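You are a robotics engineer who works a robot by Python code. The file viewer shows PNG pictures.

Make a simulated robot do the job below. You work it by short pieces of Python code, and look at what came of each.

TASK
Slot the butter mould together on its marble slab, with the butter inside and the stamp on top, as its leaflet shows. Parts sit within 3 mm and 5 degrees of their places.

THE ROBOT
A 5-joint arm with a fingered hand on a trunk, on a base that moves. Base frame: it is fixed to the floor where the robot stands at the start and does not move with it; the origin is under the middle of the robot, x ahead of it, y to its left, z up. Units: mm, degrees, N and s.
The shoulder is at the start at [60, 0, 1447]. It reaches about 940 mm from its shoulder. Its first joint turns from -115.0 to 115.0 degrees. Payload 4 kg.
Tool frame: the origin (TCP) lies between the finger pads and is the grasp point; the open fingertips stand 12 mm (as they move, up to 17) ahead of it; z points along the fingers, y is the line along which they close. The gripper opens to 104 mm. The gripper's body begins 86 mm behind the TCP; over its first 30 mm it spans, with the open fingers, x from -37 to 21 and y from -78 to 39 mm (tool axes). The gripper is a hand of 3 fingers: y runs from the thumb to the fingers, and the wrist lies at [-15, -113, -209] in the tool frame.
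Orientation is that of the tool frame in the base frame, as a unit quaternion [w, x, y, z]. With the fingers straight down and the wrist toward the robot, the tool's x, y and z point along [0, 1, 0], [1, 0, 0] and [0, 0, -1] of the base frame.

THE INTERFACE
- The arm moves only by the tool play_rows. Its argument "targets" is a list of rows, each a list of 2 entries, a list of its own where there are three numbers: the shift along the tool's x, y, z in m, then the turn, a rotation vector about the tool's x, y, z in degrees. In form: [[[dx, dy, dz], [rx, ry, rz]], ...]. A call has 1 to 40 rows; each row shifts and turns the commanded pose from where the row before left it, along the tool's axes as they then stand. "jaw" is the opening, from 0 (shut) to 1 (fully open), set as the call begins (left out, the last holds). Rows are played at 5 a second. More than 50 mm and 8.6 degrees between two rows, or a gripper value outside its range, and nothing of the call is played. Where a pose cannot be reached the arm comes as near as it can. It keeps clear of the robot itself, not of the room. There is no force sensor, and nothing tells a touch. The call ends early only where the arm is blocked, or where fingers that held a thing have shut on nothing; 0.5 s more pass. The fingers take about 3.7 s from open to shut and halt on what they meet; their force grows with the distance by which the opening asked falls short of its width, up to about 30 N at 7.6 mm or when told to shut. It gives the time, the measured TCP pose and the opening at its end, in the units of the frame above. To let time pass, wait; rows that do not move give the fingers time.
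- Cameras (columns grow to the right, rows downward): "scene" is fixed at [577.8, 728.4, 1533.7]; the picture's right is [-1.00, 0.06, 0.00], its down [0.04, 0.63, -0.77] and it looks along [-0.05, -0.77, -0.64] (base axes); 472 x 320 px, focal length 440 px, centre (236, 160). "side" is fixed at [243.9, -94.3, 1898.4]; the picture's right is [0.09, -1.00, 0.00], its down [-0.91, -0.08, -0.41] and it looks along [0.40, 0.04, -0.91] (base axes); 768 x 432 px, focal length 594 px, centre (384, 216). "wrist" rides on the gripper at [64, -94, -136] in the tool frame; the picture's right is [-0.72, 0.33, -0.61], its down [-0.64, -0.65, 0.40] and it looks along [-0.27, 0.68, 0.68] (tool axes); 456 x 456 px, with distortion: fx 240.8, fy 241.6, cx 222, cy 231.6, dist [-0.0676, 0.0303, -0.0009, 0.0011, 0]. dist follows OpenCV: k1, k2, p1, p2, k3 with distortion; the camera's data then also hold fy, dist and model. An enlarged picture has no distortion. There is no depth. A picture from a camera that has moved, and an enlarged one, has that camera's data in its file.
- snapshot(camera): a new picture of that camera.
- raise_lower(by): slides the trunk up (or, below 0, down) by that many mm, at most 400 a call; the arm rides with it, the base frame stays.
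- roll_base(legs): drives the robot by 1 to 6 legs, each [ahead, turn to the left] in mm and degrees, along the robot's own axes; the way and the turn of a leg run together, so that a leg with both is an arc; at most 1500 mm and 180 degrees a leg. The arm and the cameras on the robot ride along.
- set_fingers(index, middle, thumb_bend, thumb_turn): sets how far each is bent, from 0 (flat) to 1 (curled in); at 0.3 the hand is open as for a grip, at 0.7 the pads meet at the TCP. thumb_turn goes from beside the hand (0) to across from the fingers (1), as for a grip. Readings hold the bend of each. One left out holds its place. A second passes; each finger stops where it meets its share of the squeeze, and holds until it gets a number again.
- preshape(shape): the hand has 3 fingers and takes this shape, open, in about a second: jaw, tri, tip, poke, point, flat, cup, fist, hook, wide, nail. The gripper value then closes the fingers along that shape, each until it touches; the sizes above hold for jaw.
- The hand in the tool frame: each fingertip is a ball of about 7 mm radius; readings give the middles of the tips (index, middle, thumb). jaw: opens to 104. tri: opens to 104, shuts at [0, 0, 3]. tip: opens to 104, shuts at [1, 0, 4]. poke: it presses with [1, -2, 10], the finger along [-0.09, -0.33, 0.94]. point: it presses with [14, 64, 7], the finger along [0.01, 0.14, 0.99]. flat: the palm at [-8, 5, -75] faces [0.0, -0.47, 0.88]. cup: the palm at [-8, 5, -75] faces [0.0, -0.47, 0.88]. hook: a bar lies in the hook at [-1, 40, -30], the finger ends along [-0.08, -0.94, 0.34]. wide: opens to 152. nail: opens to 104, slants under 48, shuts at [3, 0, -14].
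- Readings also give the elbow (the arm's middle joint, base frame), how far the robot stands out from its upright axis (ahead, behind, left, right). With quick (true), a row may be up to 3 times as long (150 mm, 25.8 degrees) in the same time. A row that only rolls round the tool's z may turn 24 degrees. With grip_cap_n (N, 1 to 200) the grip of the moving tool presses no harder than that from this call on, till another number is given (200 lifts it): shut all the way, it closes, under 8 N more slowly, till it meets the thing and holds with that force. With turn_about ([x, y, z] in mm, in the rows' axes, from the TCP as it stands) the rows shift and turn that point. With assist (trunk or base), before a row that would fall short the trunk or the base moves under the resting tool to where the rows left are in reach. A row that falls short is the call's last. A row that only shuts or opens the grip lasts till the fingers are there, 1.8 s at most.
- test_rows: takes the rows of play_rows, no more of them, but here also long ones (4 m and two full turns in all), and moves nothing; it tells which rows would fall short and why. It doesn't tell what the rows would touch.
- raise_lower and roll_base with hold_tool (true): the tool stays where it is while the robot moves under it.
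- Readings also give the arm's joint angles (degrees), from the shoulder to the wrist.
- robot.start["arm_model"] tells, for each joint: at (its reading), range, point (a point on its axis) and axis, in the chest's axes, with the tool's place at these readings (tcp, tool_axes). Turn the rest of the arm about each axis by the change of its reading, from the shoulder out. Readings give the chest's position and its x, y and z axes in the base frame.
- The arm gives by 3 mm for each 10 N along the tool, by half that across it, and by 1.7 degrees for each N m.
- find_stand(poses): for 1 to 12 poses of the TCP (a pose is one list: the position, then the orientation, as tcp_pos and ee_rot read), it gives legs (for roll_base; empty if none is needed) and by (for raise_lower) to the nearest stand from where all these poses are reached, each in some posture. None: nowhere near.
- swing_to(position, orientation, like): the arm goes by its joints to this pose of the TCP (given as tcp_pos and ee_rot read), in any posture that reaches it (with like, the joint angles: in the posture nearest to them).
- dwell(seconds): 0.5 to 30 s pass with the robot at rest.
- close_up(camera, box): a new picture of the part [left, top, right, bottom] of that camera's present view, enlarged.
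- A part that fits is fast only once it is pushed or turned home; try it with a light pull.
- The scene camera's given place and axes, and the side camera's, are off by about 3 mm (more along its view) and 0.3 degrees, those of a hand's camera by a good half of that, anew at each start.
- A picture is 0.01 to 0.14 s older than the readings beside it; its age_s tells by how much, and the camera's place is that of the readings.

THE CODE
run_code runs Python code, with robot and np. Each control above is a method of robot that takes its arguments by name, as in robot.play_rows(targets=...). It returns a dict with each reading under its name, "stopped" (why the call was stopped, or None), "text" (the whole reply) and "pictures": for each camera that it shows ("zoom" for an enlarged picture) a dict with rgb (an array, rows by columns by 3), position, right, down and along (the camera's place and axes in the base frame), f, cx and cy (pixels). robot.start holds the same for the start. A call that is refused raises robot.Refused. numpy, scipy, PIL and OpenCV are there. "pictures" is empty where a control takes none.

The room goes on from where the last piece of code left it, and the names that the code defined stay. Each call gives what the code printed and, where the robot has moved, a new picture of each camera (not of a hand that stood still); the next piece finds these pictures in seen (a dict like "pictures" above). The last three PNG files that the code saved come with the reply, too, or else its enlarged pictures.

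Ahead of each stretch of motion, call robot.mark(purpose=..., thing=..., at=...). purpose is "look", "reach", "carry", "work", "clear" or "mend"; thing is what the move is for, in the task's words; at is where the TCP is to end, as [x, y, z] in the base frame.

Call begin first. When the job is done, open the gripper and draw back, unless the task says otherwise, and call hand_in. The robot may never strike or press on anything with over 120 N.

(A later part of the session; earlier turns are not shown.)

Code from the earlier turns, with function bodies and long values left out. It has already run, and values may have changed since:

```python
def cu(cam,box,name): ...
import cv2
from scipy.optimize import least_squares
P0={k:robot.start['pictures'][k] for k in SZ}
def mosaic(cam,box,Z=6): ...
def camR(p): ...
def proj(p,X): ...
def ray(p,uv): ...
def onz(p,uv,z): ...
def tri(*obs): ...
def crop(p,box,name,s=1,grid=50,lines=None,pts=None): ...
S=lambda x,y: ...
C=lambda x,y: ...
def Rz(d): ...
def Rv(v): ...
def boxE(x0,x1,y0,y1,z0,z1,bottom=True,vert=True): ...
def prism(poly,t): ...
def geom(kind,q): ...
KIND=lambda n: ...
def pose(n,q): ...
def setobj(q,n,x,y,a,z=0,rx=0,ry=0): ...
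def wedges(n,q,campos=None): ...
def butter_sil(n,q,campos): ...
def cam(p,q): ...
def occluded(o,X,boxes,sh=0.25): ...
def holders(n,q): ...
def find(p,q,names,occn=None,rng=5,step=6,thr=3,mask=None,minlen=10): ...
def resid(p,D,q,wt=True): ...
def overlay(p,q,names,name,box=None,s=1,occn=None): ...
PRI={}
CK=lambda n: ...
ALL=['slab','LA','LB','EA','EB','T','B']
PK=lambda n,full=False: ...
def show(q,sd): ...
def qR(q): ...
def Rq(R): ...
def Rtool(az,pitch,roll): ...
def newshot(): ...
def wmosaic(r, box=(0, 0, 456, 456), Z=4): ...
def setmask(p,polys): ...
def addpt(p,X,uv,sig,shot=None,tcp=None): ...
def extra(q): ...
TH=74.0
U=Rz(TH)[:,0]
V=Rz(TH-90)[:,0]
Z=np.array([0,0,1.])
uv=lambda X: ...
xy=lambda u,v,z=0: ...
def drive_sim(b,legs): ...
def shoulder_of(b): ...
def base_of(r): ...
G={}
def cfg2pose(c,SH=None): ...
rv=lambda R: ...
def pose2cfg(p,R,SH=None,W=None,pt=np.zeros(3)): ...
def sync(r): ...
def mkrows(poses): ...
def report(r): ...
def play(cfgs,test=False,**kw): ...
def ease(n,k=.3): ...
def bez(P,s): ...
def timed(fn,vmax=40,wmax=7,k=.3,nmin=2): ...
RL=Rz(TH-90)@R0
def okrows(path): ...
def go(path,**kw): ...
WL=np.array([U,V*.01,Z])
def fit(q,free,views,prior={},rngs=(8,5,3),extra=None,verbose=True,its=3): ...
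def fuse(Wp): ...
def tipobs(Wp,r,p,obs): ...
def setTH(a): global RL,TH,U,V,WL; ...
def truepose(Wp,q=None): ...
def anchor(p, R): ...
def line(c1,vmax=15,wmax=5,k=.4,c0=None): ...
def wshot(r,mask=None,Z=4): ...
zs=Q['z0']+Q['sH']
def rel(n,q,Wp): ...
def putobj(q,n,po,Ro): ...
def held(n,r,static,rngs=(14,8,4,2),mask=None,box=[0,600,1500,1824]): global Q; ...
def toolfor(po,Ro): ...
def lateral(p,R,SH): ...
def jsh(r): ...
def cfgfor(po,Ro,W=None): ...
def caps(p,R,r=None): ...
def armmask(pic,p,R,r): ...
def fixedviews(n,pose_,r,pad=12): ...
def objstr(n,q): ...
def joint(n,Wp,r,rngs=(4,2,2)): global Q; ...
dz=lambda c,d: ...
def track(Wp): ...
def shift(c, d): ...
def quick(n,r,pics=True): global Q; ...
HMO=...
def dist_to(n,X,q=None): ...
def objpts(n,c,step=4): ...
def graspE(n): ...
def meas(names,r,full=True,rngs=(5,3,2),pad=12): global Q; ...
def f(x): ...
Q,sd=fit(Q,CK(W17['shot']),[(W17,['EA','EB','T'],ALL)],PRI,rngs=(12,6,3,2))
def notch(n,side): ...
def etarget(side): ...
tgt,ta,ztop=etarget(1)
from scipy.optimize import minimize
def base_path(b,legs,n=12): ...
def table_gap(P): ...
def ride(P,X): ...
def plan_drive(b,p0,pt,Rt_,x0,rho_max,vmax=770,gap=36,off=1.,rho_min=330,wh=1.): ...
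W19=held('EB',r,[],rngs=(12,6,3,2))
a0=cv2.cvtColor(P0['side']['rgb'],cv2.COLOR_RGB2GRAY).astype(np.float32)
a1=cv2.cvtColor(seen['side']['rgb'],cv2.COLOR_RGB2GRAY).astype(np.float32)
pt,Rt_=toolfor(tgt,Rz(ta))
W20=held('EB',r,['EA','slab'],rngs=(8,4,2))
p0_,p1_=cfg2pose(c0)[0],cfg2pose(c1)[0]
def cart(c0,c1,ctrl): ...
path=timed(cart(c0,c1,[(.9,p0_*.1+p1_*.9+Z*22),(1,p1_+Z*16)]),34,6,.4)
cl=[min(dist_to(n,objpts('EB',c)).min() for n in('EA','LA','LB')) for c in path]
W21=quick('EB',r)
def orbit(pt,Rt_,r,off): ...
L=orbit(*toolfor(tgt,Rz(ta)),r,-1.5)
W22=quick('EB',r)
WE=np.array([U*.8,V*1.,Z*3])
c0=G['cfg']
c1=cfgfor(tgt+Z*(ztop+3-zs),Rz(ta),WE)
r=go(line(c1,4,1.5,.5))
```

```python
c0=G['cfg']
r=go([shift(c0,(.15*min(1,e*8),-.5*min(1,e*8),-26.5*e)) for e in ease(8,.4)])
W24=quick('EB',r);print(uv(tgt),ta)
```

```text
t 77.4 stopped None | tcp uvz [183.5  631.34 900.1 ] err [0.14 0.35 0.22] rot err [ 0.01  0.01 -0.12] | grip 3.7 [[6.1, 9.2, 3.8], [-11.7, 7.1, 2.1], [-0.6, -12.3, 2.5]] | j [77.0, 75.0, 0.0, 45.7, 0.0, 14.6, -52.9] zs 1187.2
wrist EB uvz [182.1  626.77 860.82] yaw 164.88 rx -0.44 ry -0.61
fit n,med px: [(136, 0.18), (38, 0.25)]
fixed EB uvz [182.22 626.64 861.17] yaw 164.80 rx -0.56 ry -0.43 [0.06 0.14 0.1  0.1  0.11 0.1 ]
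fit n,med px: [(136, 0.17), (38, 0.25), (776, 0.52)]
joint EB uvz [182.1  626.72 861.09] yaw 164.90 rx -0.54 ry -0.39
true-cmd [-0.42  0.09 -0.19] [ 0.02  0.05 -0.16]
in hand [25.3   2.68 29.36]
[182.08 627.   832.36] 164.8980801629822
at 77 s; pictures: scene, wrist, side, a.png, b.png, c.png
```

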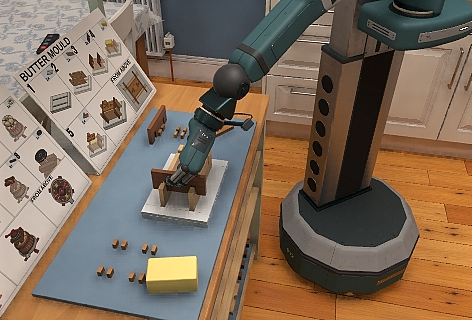

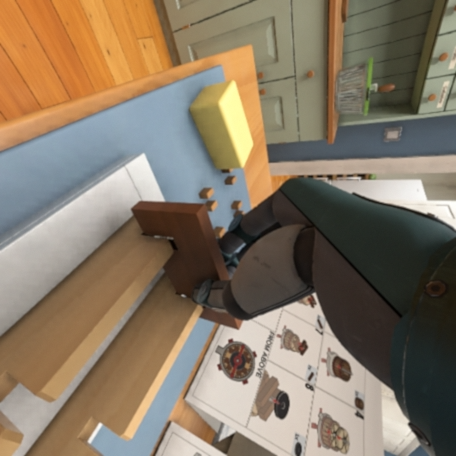

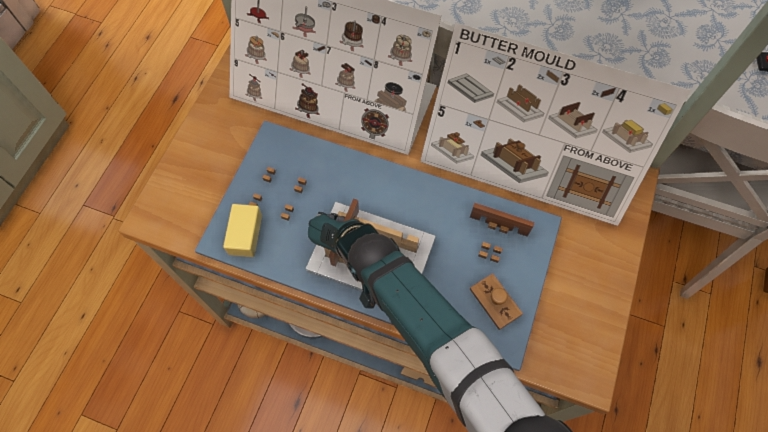

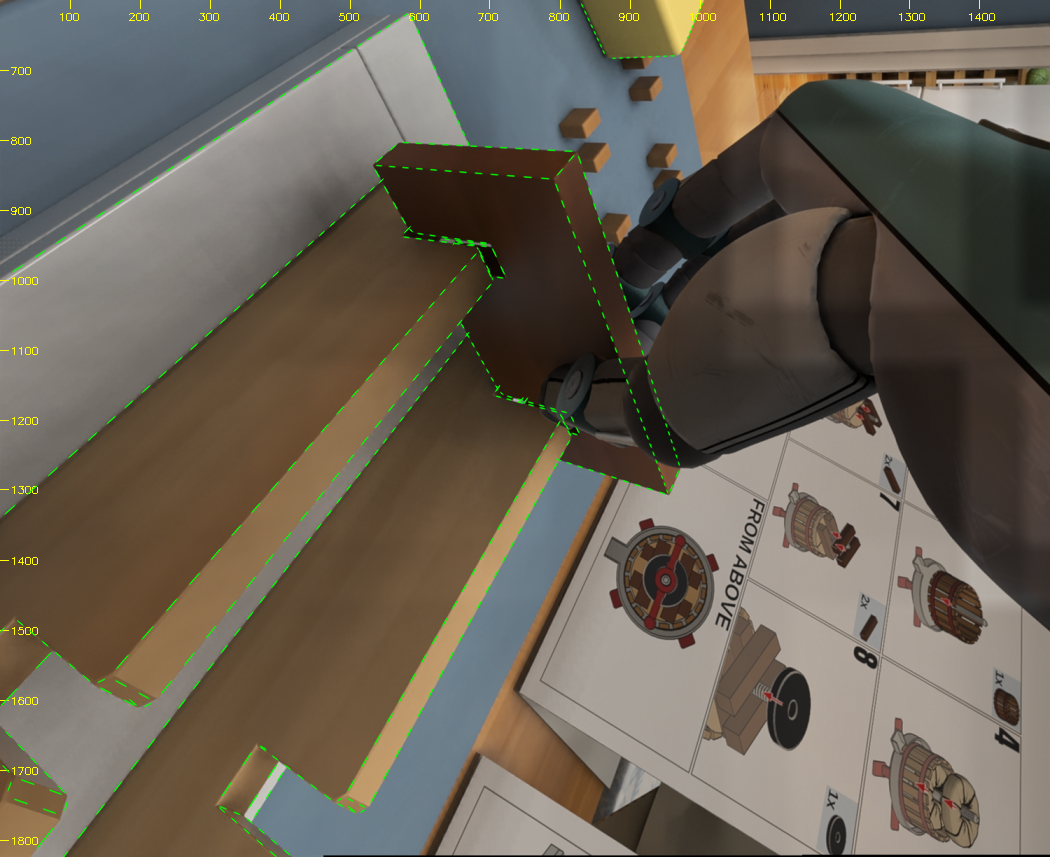

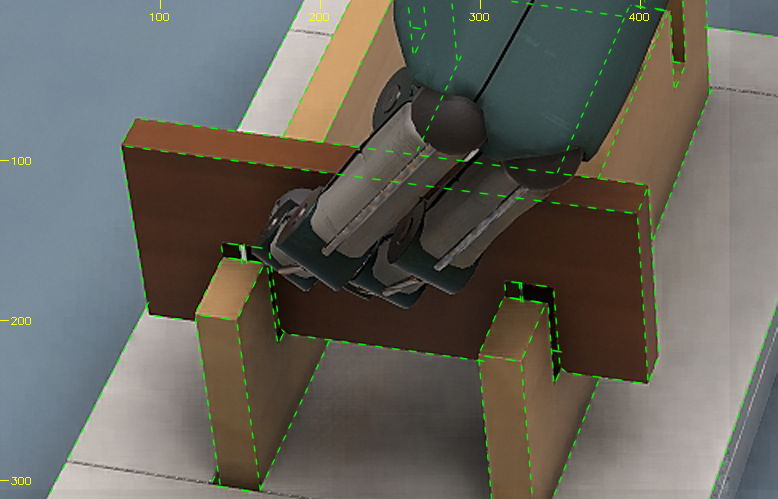

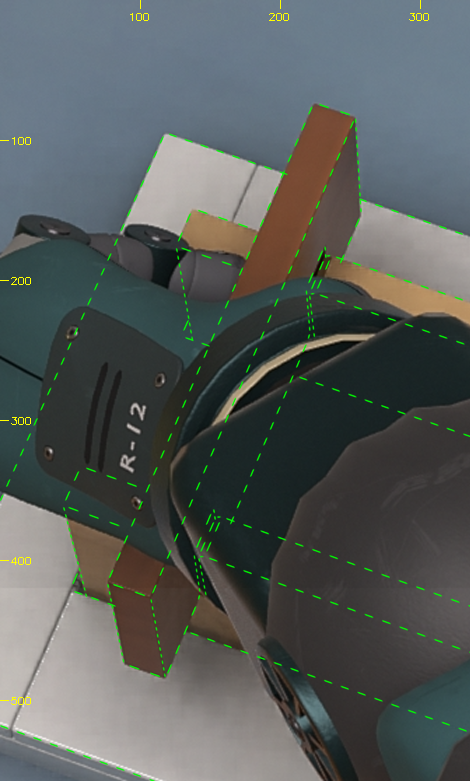

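```python
c0=G['cfg']
r=go([shift(c0,(.3*min(1,e*4),.3*min(1,e*4),-8*e)) for e in ease(4,.4)])
W25=quick('EB',r)
zb=pose('EB',Q)[0][2]
if zb<854.3:
    c0=G['cfg'];d=zb-zs+1.2
    r=go([dz(c0,-d*e) for e in ease(7,.5)])
    W26=quick('EB',r)
```

```text
t 78.6 stopped None | tcp uvz [184.31 633.5  890.5 ] err [ 0.64  2.21 -1.38] rot err [ 0.15 -0.   -0.12] | grip 3.8 [[6.1, 9.2, 3.8], [-11.7, 7.1, 2.1], [-0.6, -12.3, 2.5]] | j [77.1, 76.4, 0.0, 44.5, 0.0, 14.5, -52.9] zs 1187.2
wrist EB uvz [182.64 627.57 851.67] yaw 164.80 rx -0.38 ry -0.83
fit n,med px: [(122, 0.16), (37, 0.3)]
fixed EB uvz [182.49 627.16 852.27] yaw 164.83 rx -0.50 ry -0.61 [0.07 0.15 0.11 0.11 0.11 0.11]
fit n,med px: [(123, 0.14), (37, 0.24), (743, 0.49)]
joint EB uvz [182.43 627.24 852.22] yaw 164.92 rx -0.54 ry -0.60
true-cmd [-0.3   0.36 -1.57] [ 0.28  0.02 -0.24]
in hand [24.94  2.55 29.02]
t 80.3 stopped None | tcp uvz [184.01 631.3  871.2 ] err [0.35 0.01 0.39] rot err [-0.08  0.1   0.03] | grip 4.6 [[5.8, 7.4, 2.3], [-11.7, 7.1, 2.1], [-0.6, -12.3, 2.5]] | j [77.0, 79.1, 0.0, 42.5, 0.0, 13.7, -52.9] zs 1187.3
wrist EB uvz [183.02 627.26 832.35] yaw 165.15 rx 0.06 ry -0.34
fit n,med px: [(117, 0.14), (41, 0.24)]
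fixed EB uvz [182.62 626.93 833.35] yaw 164.84 rx -0.13 ry -0.01 [0.07 0.14 0.11 0.11 0.1  0.11]
fit n,med px: [(116, 0.13), (41, 0.3), (665, 0.61)]
joint EB uvz [182.51 627.04 833.22] yaw 164.98 rx -0.17 ry 0.07
true-cmd [ 0.38 -0.21  0.51] [-0.02  0.06  0.01]
in hand [24.83  1.94 29.15]
at 80 s; pictures: scene, wrist, side, a.png, b.png, c.png
```

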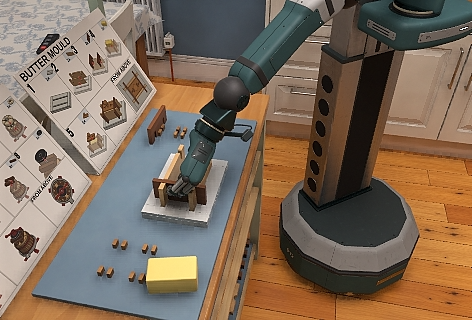

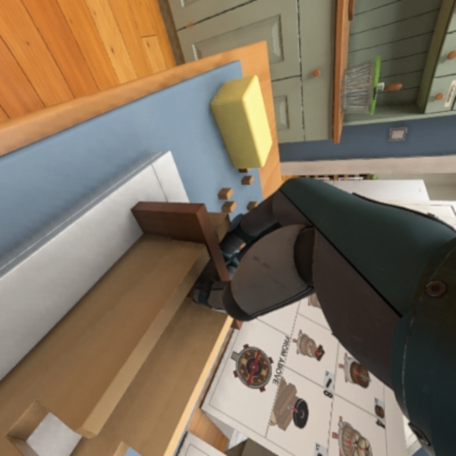

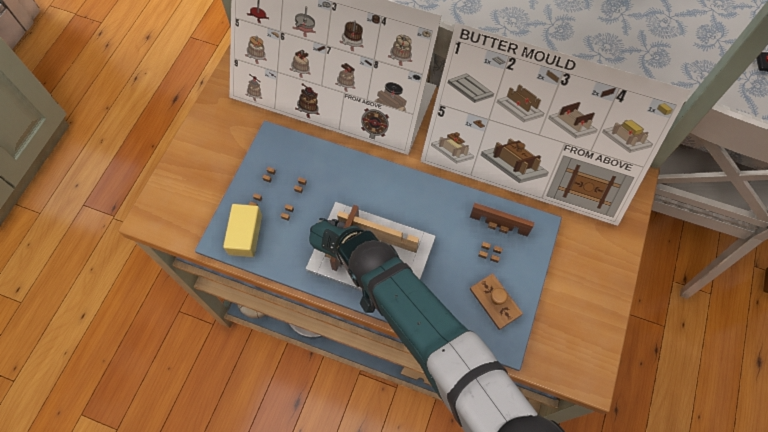

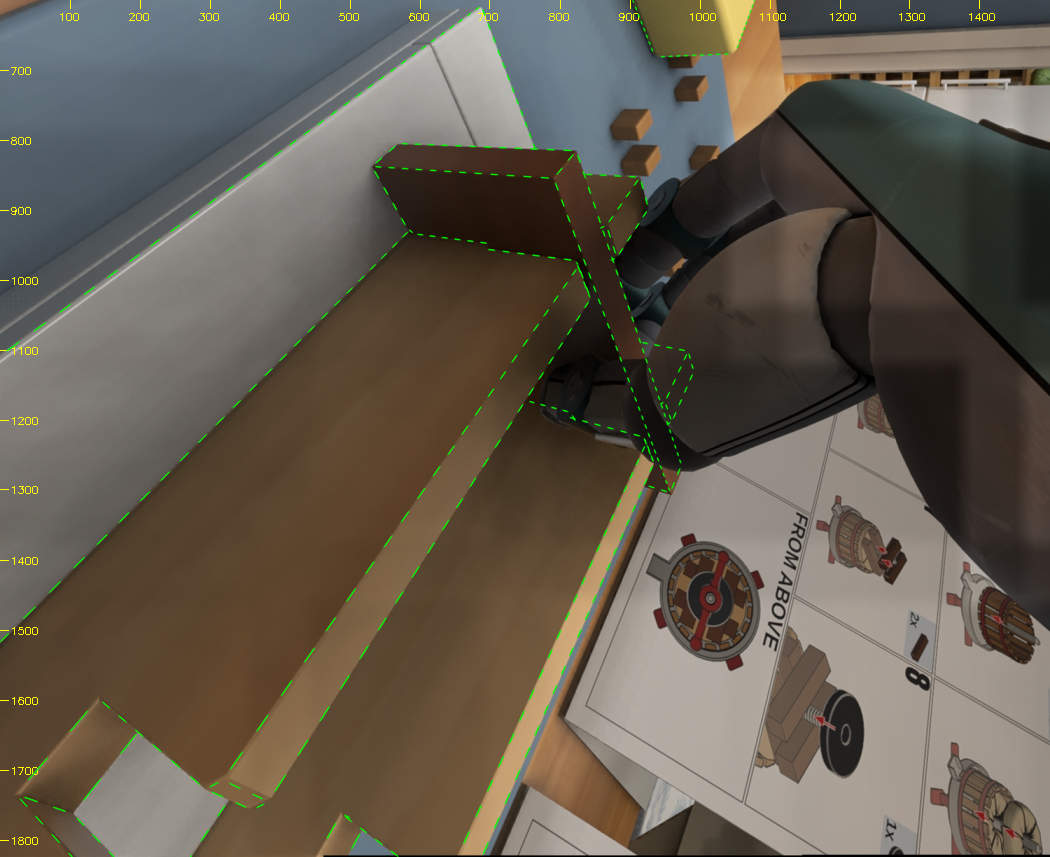

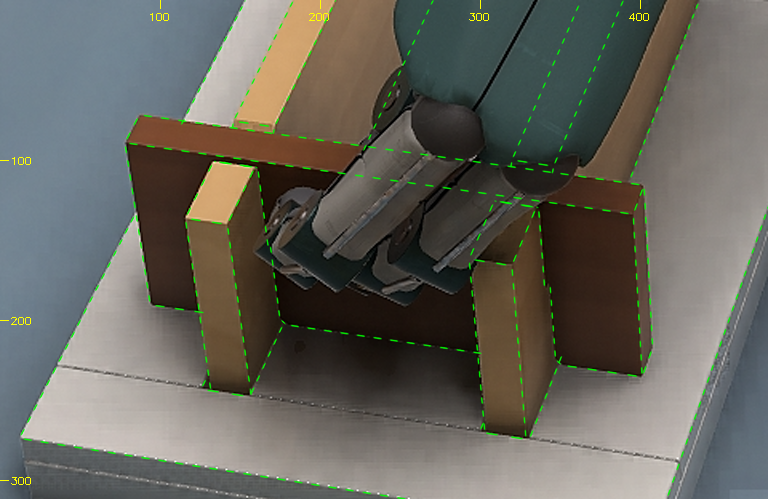

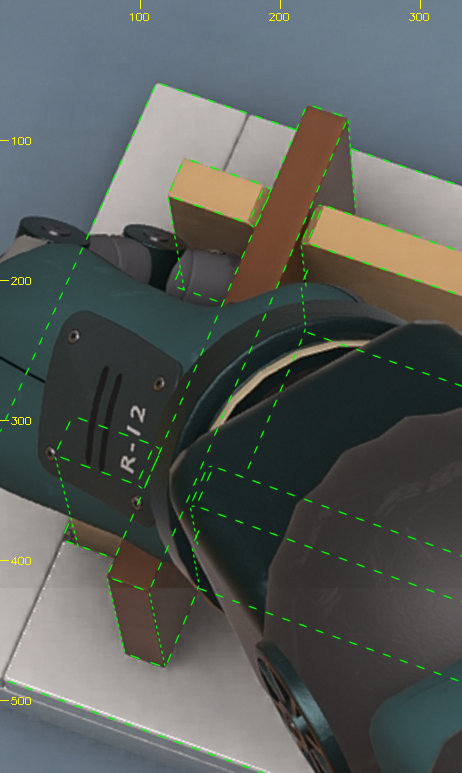

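```python
c0=G['cfg'];cs=dz(c0,1.2);c1=shift(c0,(-3,-4,68))
robot.mark(purpose='clear',thing='first end board',at=cfg2pose(c1)[0].tolist())
r=go([dz(c0,.8),cs,cs]+timed(lambda s:bez([cs,dz(c0,45),c1],s),18,4,.4),jaw=0.28)
def plan_drive(b,p0,pt,Rt_,x0,rho_max,vmax=770,gap=36,off=0.,rho_min=330,wh=1.,vmin=15):
    def parts(x):
        legs=x.reshape(-1,2)*[100,10];P=base_path(b,legs);return legs,P,ride(P,p0),lateral(pt,Rt_,shoulder_of(P[-1]))
    def cost(x):
        legs,P,h,l=parts(x)
        return (np.sqrt(legs[:,0]**2+25).sum()+3*np.sqrt(legs[:,1]**2+1).sum()+wh*(np.linalg.norm(np.diff(h,axis=0),axis=1).sum()+np.linalg.norm(h[-1]-uv(pt)[:2])))/100
    def ineq(x):
        legs,P,h,l=parts(x);return np.r_[(table_gap(P[1:])-min(gap,table_gap(P[:1])[0]-2))/10,(table_gap(P[-6:])-gap)/10,(vmax-h[2:,1])/10,(P[:,:2]@V[:2]-vmin)/10,(rho_max-l[1])/10,(l[1]-rho_min)/10,108.5-abs(P[-1,2]-l[2])]
    s=minimize(cost,(np.array(x0,float)/[100,10]).ravel(),method='SLSQP',constraints=[dict(type='ineq',fun=ineq),dict(type='eq',fun=lambda x:(parts(x)[3][0]-off)/10)],options=dict(maxiter=200))
    legs,P,h,l=parts(s.x)
    print('ok' if s.success else s.message,'cost %.1f'%s.fun,'legs',legs.round(1).tolist(),'end uv',uv(P[-1])[:2],'head',round(P[-1,2]-TH,1),'lat',np.round(l,1),'J1',round(P[-1,2]-l[2],1),'gap',table_gap(P).min().round(),'min v',(P[:,:2]@V[:2]).min().round());print('  hand',h[::4].round().tolist())
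    return legs.tolist()
def leanR(phi):
    R=Rv(V*-phi)@RL
    return R if R[:,2]@U<0 else Rv(V*phi)@RL
RE=leanR(34.);g=graspE('EA');b=base_of(r)
for x0 in([[900,-75]],[[450,-45],[450,-30]]):L=plan_drive(b,G['p'],g,RE,x0,640,vmax=790,gap=40)
F=meas(['LA','LB','EB'],r)
```

```text
t 83.4 stopped None | tcp uvz [181.96 627.61 939.  ] err [1.29 0.32 0.19] rot err [ 0.03  0.09 -0.07] | grip 28.8 [[6.5, 22.3, 3.8], [-11.2, 22.5, 4.3], [-0.3, -23.0, 3.2]] | j [76.9, 69.1, 0.0, 50.8, 0.0, 15.4, -52.8] zs 1187.2
Positive directional derivative for linesearch cost 16.4 legs [[900.0, -75.0]] end uv [354.21 136.22] head -36.2 lat [-17.5 626.6 -52. ] J1 90.4 gap 46.0 min v 4.0
  hand [[181.0, 627.0], [186.0, 731.0], [147.0, 828.0], [70.0, 899.0]]
Positive directional derivative for linesearch cost 16.7 legs [[434.7, -39.1], [467.6, -42.2]] end uv [345.3  181.66] head -42.5 lat [-37.2 578.2 -52. ] J1 84.1 gap 2.0 min v 15.0
  hand [[181.0, 627.0], [179.0, 687.0], [165.0, 746.0], [137.0, 799.0], [94.0, 848.0], [40.0, 886.0], [-21.0, 909.0]]
fit n,med px: [(411, 0.11), (39, 0.13)]
LA uvz [128.45 660.3  825.48] yaw 74.68 rx -0.03 ry 0.29 sd [0.16 0.24 0.1  0.29 0.16 0.24]
LB uvz [128.53 593.41 825.32] yaw 74.33 rx -0.05 ry 0.04 sd [0.09 0.1  0.02 0.12 0.11 0.05]
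EB uvz [182.35 627.04 833.02] yaw 164.85 rx -0.06 ry 0.00 sd [0.05 0.09 0.09 0.1  0.11 0.09]
at 83 s; pictures: scene, wrist, side, b.png, c.png
```

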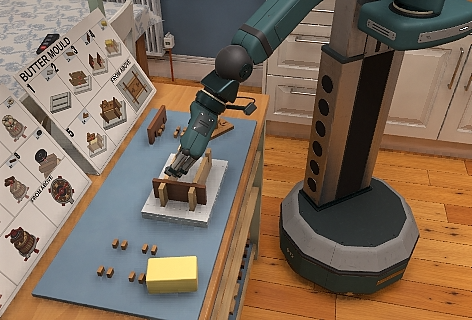

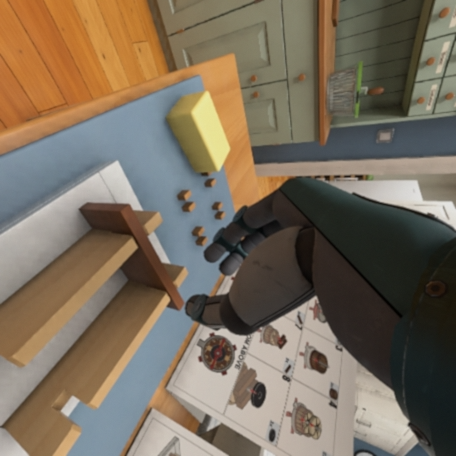

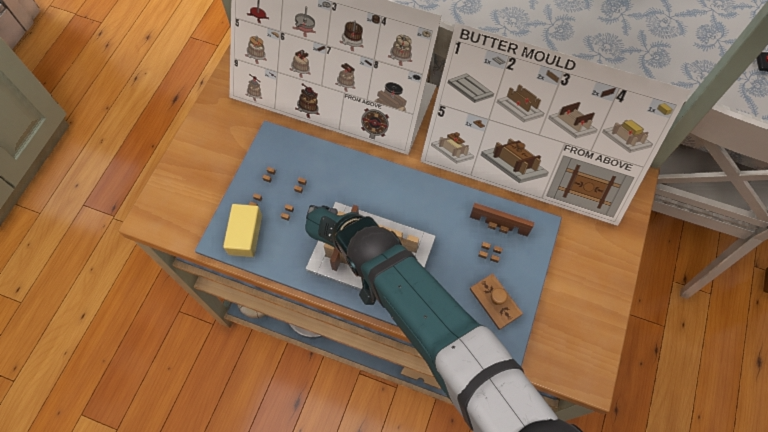

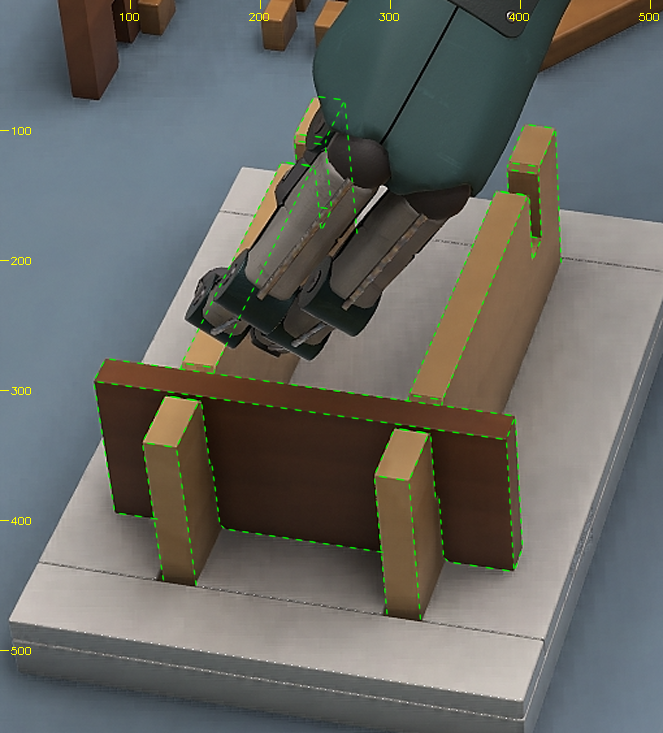

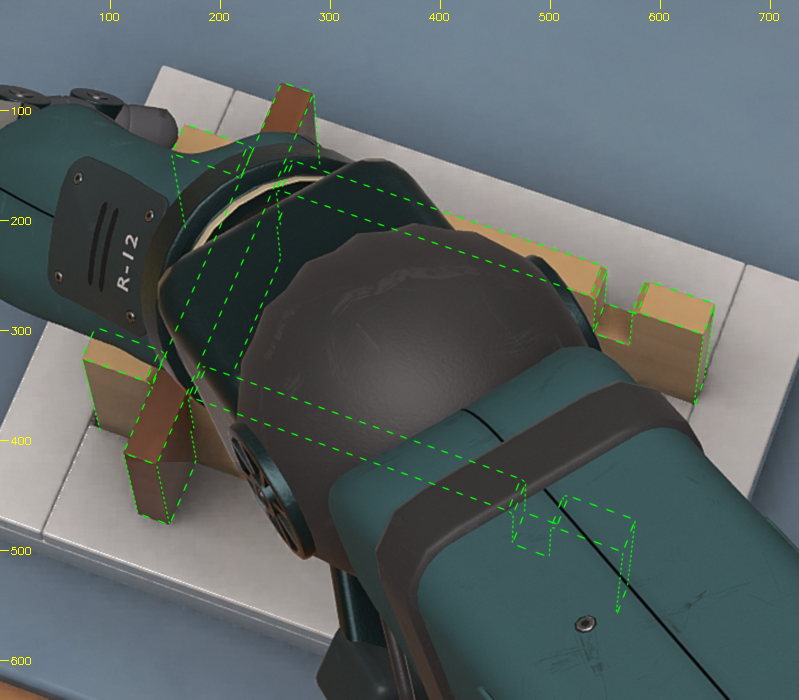

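```python
def plan2(b,p0,pt,Rt_,x0,rho_max,vmax=790,gap=38,off=0.,rho_min=330,vmin=15,d0=(0,0),wpre=1.,wb=1.):
    def parts(x):
        legs=x[2:].reshape(-1,2)*[100,10];P=base_path(b,legs);p=p0+xy(*x[:2]*100);return legs,P,ride(P,p),lateral(pt,Rt_,shoulder_of(P[-1])),p
    def cost(x):
        legs,P,h,l,p=parts(x)
        return (wb*(np.sqrt(legs[:,0]**2+25).sum()+3*np.sqrt(legs[:,1]**2+1).sum())+wpre*np.sqrt(((p-p0)**2).sum()+25)+np.sqrt((np.diff(h,axis=0)**2).sum(1)+1).sum()+np.sqrt(((h[-1]-uv(pt)[:2])**2).sum()+25))/100
    def ineq(x):
        legs,P,h,l,p=parts(x);d=p[:2]-shoulder_of(b)
        return np.r_[(table_gap(P[1:])-min(gap,table_gap(P[:1])[0]-2))/10,(table_gap(P[-6:])-gap)/10,(vmax-h[:,1])/10,(P[:,:2]@V[:2]-vmin)/10,(rho_max-l[1])/10,(l[1]-rho_min)/10,108.5-abs(P[-1,2]-l[2]),106-abs(b[2]-np.degrees(np.arctan2(d[1],d[0])))]
    s=minimize(cost,np.r_[np.array(d0)/100,(np.array(x0,float)/[100,10]).ravel()],method='SLSQP',constraints=[dict(type='ineq',fun=ineq),dict(type='eq',fun=lambda x:(parts(x)[3][0]-off)/10)],options=dict(maxiter=300))
    legs,P,h,l,p=parts(s.x)
    print('ok' if s.success else s.message,'cost %.1f'%s.fun,'pre',(s.x[:2]*100).round(),'legs',legs.round(1).tolist(),'end uv',uv(P[-1])[:2],'head',round(P[-1,2]-TH,1),'lat',np.round(l,1),'J1',round(P[-1,2]-l[2],1),'gap',table_gap(P).min().round(),'min v',(P[:,:2]@V[:2]).min().round());print('  hand',h[::4].round().tolist())
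    return legs.tolist(),s.x[:2]*100,s.success
for x0 in([[900,-75]],[[450,-45],[450,-30]]):L,d,ok=plan2(b,G['p'],g,RE,x0,640,vmax=800,d0=(-100,-80))
```

```text
Iteration limit reached cost 14.3 pre [-149.   62.] legs [[864.8, -77.8]] end uv [317.14 156.78] head -39.0 lat [  0. 585. -52.] J1 87.6 gap 27.0 min v 15.0
  hand [[31.0, 689.0], [3.0, 736.0], [-42.0, 765.0], [-96.0, 772.0]]
ok cost 13.9 pre [-193.  105.] legs [[21.8, -6.5], [834.5, -65.1]] end uv [325.27 146.  ] head -32.8 lat [ -0. 605. -52.] J1 93.8 gap 38.0 min v 29.0
  hand [[-13.0, 733.0], [-29.0, 746.0], [-46.0, 758.0], [-63.0, 769.0], [-66.0, 772.0], [-70.0, 774.0], [-74.0, 774.0]]
at 83 s; pictures: none, as the robot has not moved
```

```python
e=drive_sim(b,L);SHe=shoulder_of(e)
cf=pose2cfg(g+Z*(925-g[2]),RE,SH=SHe);c1=cf.copy();c1[0]+=b[2]-e[2];c0=G['cfg']
p1_=cfg2pose(c1)[0];print(c0,c1,uv(p1_),ride(base_path(b,L),p1_)[::3].round().tolist())
r=go(timed(lambda s:bez([c0,dz((c0+c1)/2,8),c1],s),36,6,.4))
robot.mark(purpose='reach',thing='second end board',at=g.tolist())
r=robot.roll_base(legs=L);print(r['text']);sync(r);print('landed',uv(G['base']),'planned',uv(e))
W27=wshot(r,HMO)
Q,sd=fit(Q,CK(W27['shot']),[(W27,['EA','T'],ALL)],PRI,rngs=(12,6,3,2));show(Q,sd);track(W27)
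print(uv(truepose(W27)[0]),uv(g),uv(rv(truepose(W27)[1]@RE.T)))
overlay(W27,Q,ALL,'a.png',[0,600,1500,1824],.7)
```

```text
[  36.48  657.56 1129.57  135.31  -52.92] [  19.63  605.04 1106.89  131.46  -48.26] [-14.48 749.25 925.  ] [[-14.0, 749.0], [-27.0, 759.0], [-40.0, 768.0], [-53.0, 777.0], [-67.0, 786.0], [-73.0, 786.0], [-80.0, 785.0], [-86.0, 782.0], [-90.0, 777.0]]
t 85.8 stopped None | tcp uvz [-15.83 749.98 925.  ] err [-1.35  0.74  0.  ] rot err [ 0.34 -0.32 -0.09] | grip 28.8 [[6.5, 22.3, 3.8], [-11.2, 22.5, 4.3], [-0.3, -23.0, 3.2]] | j [93.9, 61.5, 0.0, 70.6, 0.0, -0.4, -48.4] zs 1187.2
clock: 91.3
tcp_pos: [730.3, -270.7, 925.6]
ee_rot: [0.178, 0.754, 0.589, -0.232]
grip_width: 28.8
shape: jaw
bend: [0.58, 0.59, 0.58, 1.0]
fingertips: [[6.5, 22.3, 3.8], [-11.2, 22.5, 4.3], [-0.3, -23.0, 3.2]]
joint angles: [93.9, 61.4, 0.0, 70.6, 0.0, -0.3, -48.5]
elbow: [463.4, 82.3, 1322.8]
trunk travel left (down, up): [-701.0, 289.0]
robot x, y, heading: [224.4, 286.9, 43.3]
stands out: [286.0, 286.0, 326.0, 805.0]
chest position: [221.0, 285.2, 1188.9]
chest axes: [[0.7304, 0.683, 0.0], [-0.683, 0.7304, 0.0001], [0.0001, -0.0001, 1.0]]
cut short: leg 2
landed [334.95 138.66  43.08] planned [325.27 146.    41.8 ]
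fit n,med px: [(345, 0.32)]
sh28.p0=1.08(0.18)  sh28.p1=1.12(0.18)  sh28.p2=-0.03(0.18)  sh28.r0=-0.03(0.08)  sh28.r1=0.02(0.08)  sh28.r2=0.06(0.06)
true-cmd [ 1.76  0.31 -0.3 ] [-0.03  0.02  0.13]
[-65.1  776.29 925.3 ] [-89.31 777.8  850.62] [ 0.29 -0.03  1.38]
at 91 s; pictures: scene, wrist, side, a.png
```

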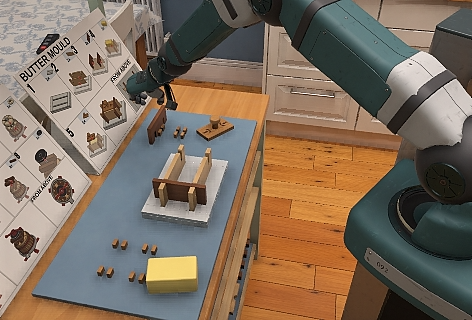

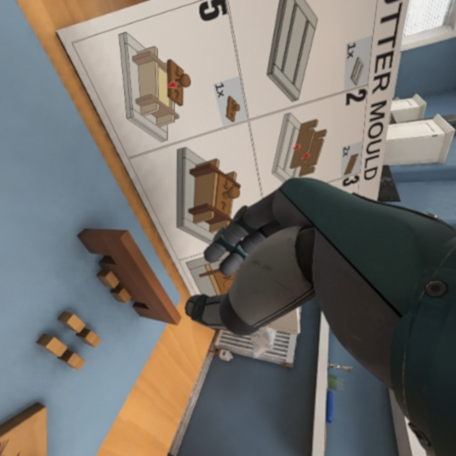

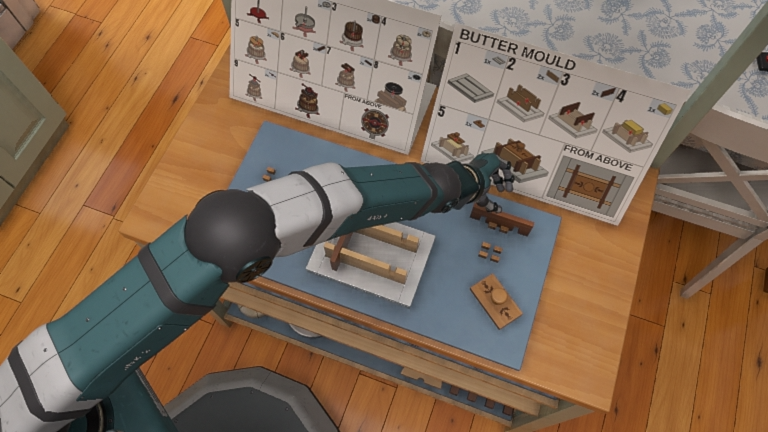

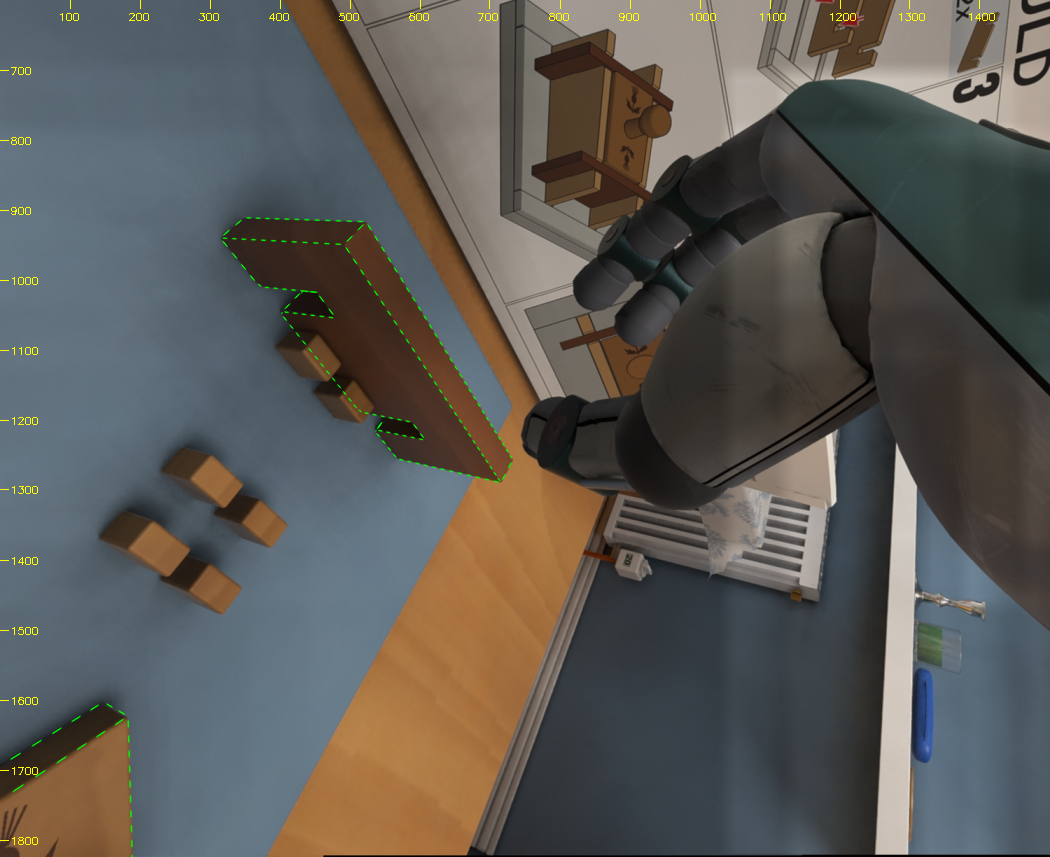

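```python
anchor(*truepose(W27))
c1=pose2cfg(g,RE,W=WL);c0=G['cfg'];p1,R1=cfg2pose(c1);print(c0,c1,uv(rv(R1@RE.T)))
r=go(timed(lambda s:bez([c0,dz(c1,58),dz(c1,30),c1],s),18,5,.4))
assert np.linalg.norm(np.array(r['tcp_pos'])-g)<4.5
r=play([G['cfg']]*2,jaw=0,grip_cap_n=12)
assert 1.5<r['grip_width']<11
Q['LA.ry']=0;Q['LA.z']=825.15-Q['z0']
tgt,ta,ztop=etarget(-1);print(uv(tgt),ta,ztop)
robot.mark(purpose='carry',thing='second end board',at=(tgt+Z*39+V*4).tolist())
G['rel']=(R1.T@(pose('EA',Q)[0]-p1),R1.T@Rz(TH))
c0=G['cfg']
r=go([dz(c0,d) for d in(2,7,14,24,38,55,72,87,97,101)])
G['static']=['T','slab']
W28=held('EA',r,['T','slab'],rngs=(20,12,6,3,2));F=joint('EA',W28,r);track(W28)
anchor(*truepose(W28));b=base_of(r)
pt,Rt_=toolfor(tgt,Rz(ta))
for x0 in([[-900,75]],[[-450,30],[-450,45]]):L,d,ok=plan2(b,G['p'],pt,Rt_,x0,635,vmax=805,d0=(0,0),wpre=2)
```

```text
anchor [-65.1  776.29 925.3 ] shoulder shift -0.5
[ -50.79  602.85 1107.72  131.68  -48.52] [ -52.19  617.51 1032.01  131.3   -48.55] [ 0.   -0.28 -0.  ]
t 93.1 stopped None | tcp uvz [-91.79 777.36 850.4 ] err [-2.48 -0.44 -0.22] rot err [ 0.14 -0.03  0.14] | grip 28.8 [[6.5, 22.3, 3.8], [-11.2, 22.5, 4.3], [-0.3, -23.0, 3.2]] | j [95.3, 73.5, 0.0, 59.9, 0.0, -2.1, -48.7] zs 1188.9
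t 95.0 stopped None | tcp uvz [-91.61 779.9  850.4 ] err [-2.3   2.1  -0.22] rot err [ 0.03 -0.07  0.1 ] | grip 4.7 [[5.5, 6.0, 4.2], [-11.0, 7.0, 4.2], [0.2, -12.2, 2.1]] | j [95.3, 73.5, 0.0, 59.9, 0.0, -2.1, -48.6] zs 1188.9
[ 75.02 626.73 832.36] 164.48167180917434 884.6541839371953
t 97.4 stopped None | tcp uvz [-91.07 778.82 951.5 ] err [-1.76  1.02 -0.12] rot err [ 0.14 -0.03  0.14] | grip 4.3 [[5.5, 6.0, 4.2], [-11.0, 7.0, 4.2], [0.2, -12.2, 2.1]] | j [95.3, 61.0, 0.0, 66.7, 0.0, 3.7, -48.6] zs 1188.9
fit n,med px: [(5, 0.21)]
sh29.p0=-0.22(0.61)  sh29.p1=0.28(0.53)  sh29.p2=-0.13(0.67)  sh29.r0=0.03(0.14)  sh29.r1=0.01(0.15)  sh29.r2=-0.04(0.14)
fit n,med px: [(238, 0.42)]
EA.x=723.74(0.10)  EA.y=-290.00(0.23)  EA.a=74.27(0.08)  EA.z=101.02(0.24)  EA.rx=0.98(0.20)  EA.ry=1.84(0.09)
tcp [-90.33 777.92 951.52] obj [-87.21 774.78 912.21] in hand [24.72 -3.02 30.73] changed [-0.79 -2.02  0.4 ] [ 0.93 -1.84 -0.12]
wrist EA uvz [-87.21 774.78 912.21] yaw 74.27 rx 0.98 ry 1.84
fit n,med px: [(62, 0.17), (84, 0.11)]
fixed EA uvz [-86.13 774.83 911.84] yaw 74.43 rx 0.93 ry 1.71 [0.07 0.05 0.07 0.14 0.08 0.11]
fit n,med px: [(61, 0.16), (84, 0.1), (243, 0.46)]
joint EA uvz [-86.22 774.81 911.91] yaw 74.37 rx 0.89 ry 1.88
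true-cmd [-0.23  0.29 -0.55] [ 0.09 -0.03  0.23]
anchor [-89.54 778.09 951.07] shoulder shift -2.1
ok cost 15.1 pre [12. 12.] legs [[-995.6, 73.3]] end uv [-590.36  221.81] head 41.8 lat [ -0.  616.2  39.9] J1 76.5 gap 38.0 min v 24.0
  hand [[-77.0, 790.0], [-82.0, 794.0], [-84.0, 799.0], [-84.0, 804.0]]
ok cost 15.1 pre [8. 6.] legs [[-469.8, 34.3], [-527.0, 39.6]] end uv [-590.47  221.9 ] head 42.3 lat [ -0.  616.8  39.9] J1 77.0 gap 38.0 min v 23.0
  hand [[-81.0, 784.0], [-86.0, 786.0], [-90.0, 788.0], [-93.0, 791.0], [-92.0, 795.0], [-89.0, 798.0], [-86.0, 801.0]]
at 97 s; pictures: scene, wrist, side, a.png, b.png, c.png
```

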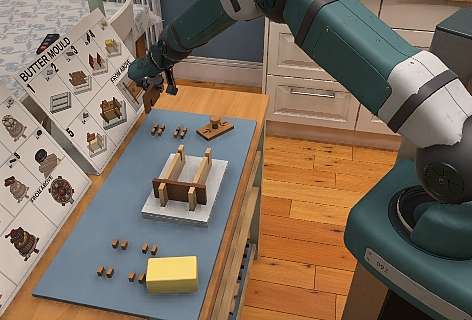

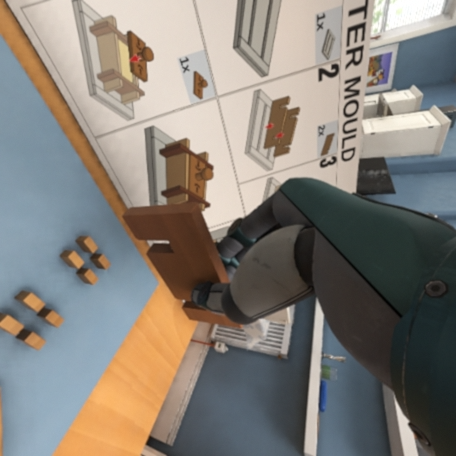

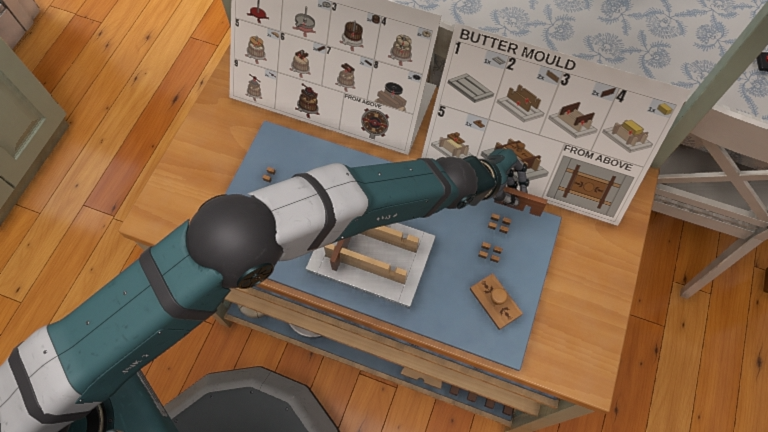

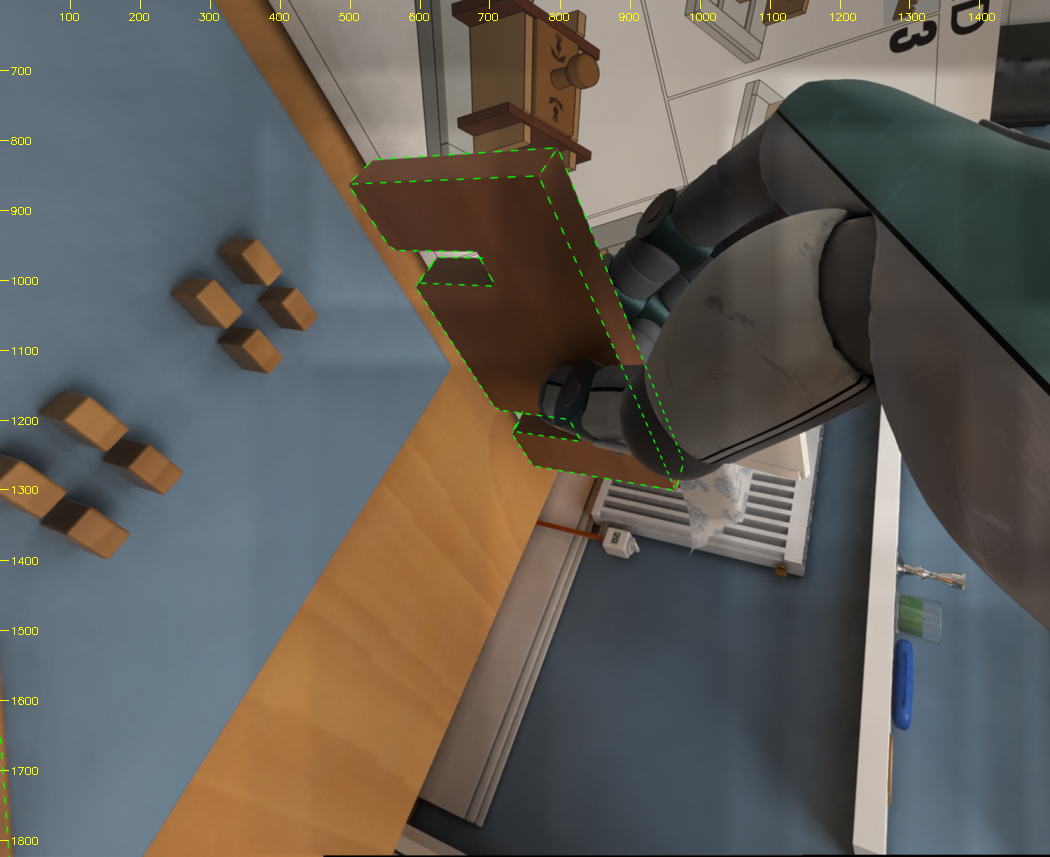

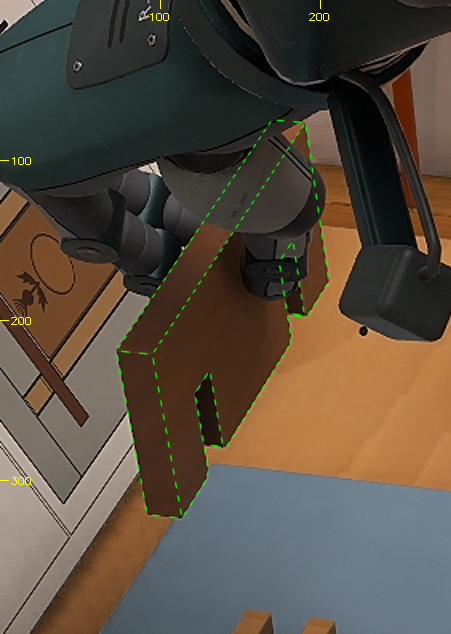

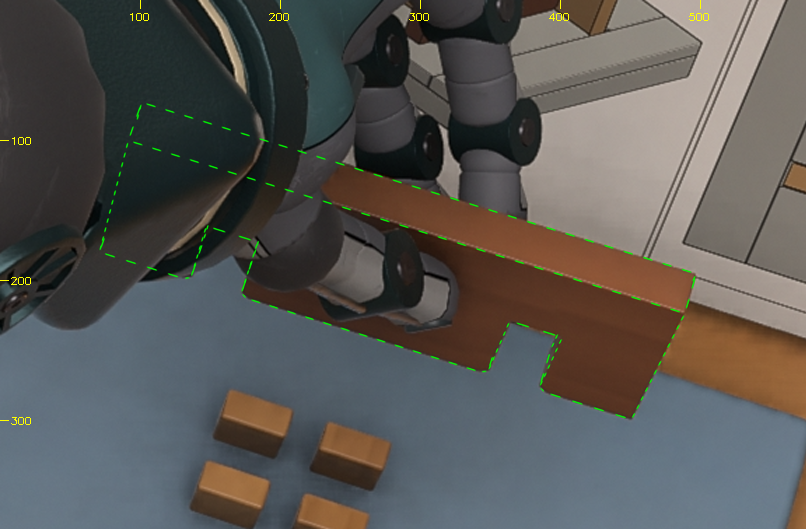

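```python
L=plan_drive(b,G['p'],pt,Rt_,[[-996,73]],640,vmax=800,gap=44,off=-1)
e=drive_sim(b,L);assert abs(lateral(pt,Rt_,shoulder_of(e))[0]+1)<1 and ride(base_path(b,L),G['p'])[:,1].max()<805
r=robot.roll_base(legs=L);sync(r);report(r);print('landed',uv(G['base']),'planned',uv(e))
G['static']=['slab','LA','LB','EB']
W29=quick('EA',r);anchor(*truepose(W29))
print(lateral(*toolfor(tgt,Rz(ta)),G['SH']));c1=cfgfor(tgt+Z*(ztop+4-zs),Rz(ta),WE)
```

```text
Positive directional derivative for linesearch cost 15.1 legs [[-996.0, 73.0]] end uv [-591.53  219.34] head 41.5 lat [ -1.3 618.3  39.9] J1 76.2 gap 41.0 min v 23.0
  hand [[-90.0, 778.0], [-99.0, 787.0], [-104.0, 799.0], [-104.0, 812.0]]
Traceback (most recent call last):
  File "code53", line 3, in <module>
    e=drive_sim(b,L);assert abs(lateral(pt,Rt_,shoulder_of(e))[0]+1)<1 and ride(base_path(b,L),G['p'])[:,1].max()<805
                            ^^^^^^^^^^^^^^^^^^^^^^^^^^^^^^^^^^^^^^^^^^^^^^^^^^^^^^^^^^^^^^^^^^^^^^^^^^^^^^^^^^^^^^^^^
AssertionError
at 97 s; pictures: none, as the robot has not moved
```

```python
L=plan_drive(b,G['p'],pt,Rt_,[[-470,34.3],[-527,39.6]],640,vmax=800,gap=42,off=-1)
e=drive_sim(b,L);P=base_path(b,L);assert abs(lateral(pt,Rt_,shoulder_of(e))[0]+1)<2 and ride(P,G['p'])[:,1].max()<812 and table_gap(P).min()>37
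r=robot.roll_base(legs=L);sync(r);report(r);print('landed',uv(G['base']),'planned',uv(e))
G['static']=['slab','LA','LB','EB']
W29=quick('EA',r);anchor(*truepose(W29))
print(lateral(*toolfor(tgt,Rz(ta)),G['SH']));c1=cfgfor(tgt+Z*(ztop+4-zs),Rz(ta),WE)
```

```text
ok cost 15.1 legs [[-560.3, 40.3], [-439.8, 34.1]] end uv [-593.19  218.94] head 42.8 lat [ -1.  621.3  39.9] J1 77.5 gap 42.0 min v 21.0
  hand [[-90.0, 778.0], [-99.0, 781.0], [-107.0, 786.0], [-114.0, 793.0], [-107.0, 796.0], [-99.0, 799.0], [-92.0, 800.0]]
t 103.5 stopped None | tcp uvz [-92.39 801.9  950.9 ] err [ 0. -0. -0.] rot err [-0.02 -0.03 -0.04] | grip 3.6 [[6.1, 6.1, 3.6], [-11.1, 8.7, 4.0], [0.2, -12.2, 2.1]] | j [95.3, 61.0, 0.0, 66.7, 0.0, 3.6, -48.7] zs 1186.8
landed [-595.2   219.96  117.48] planned [-593.19  218.94  117.43]
wrist EA uvz [-94.45 795.26 910.52] yaw 148.67 rx 1.69 ry 0.84
fit n,med px: [(122, 0.16), (102, 0.21)]
fixed EA uvz [-95.05 795.75 911.79] yaw 148.88 rx 1.50 ry 1.12 [0.04 0.05 0.03 0.05 0.07 0.05]
fit n,med px: [(122, 0.18), (102, 0.23), (470, 0.52)]
joint EA uvz [-95.06 795.71 911.78] yaw 148.87 rx 1.54 ry 1.07
true-cmd [-0.95 -1.84  0.5 ] [-0.14 -0.   -0.03]
in hand [25.47 -2.77 30.58]
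anchor [-93.33 800.06 951.4 ] shoulder shift 1.9
(np.float64(7.982659499224735), np.float64(617.6785216956627), np.float64(39.23819332329865))
cfg [  39.77  618.14 1108.78  130.77  -45.7 ] residual turn uvz [0.52 0.23 0.05]
at 104 s; pictures: scene, wrist, side, a.png, b.png, c.png
```

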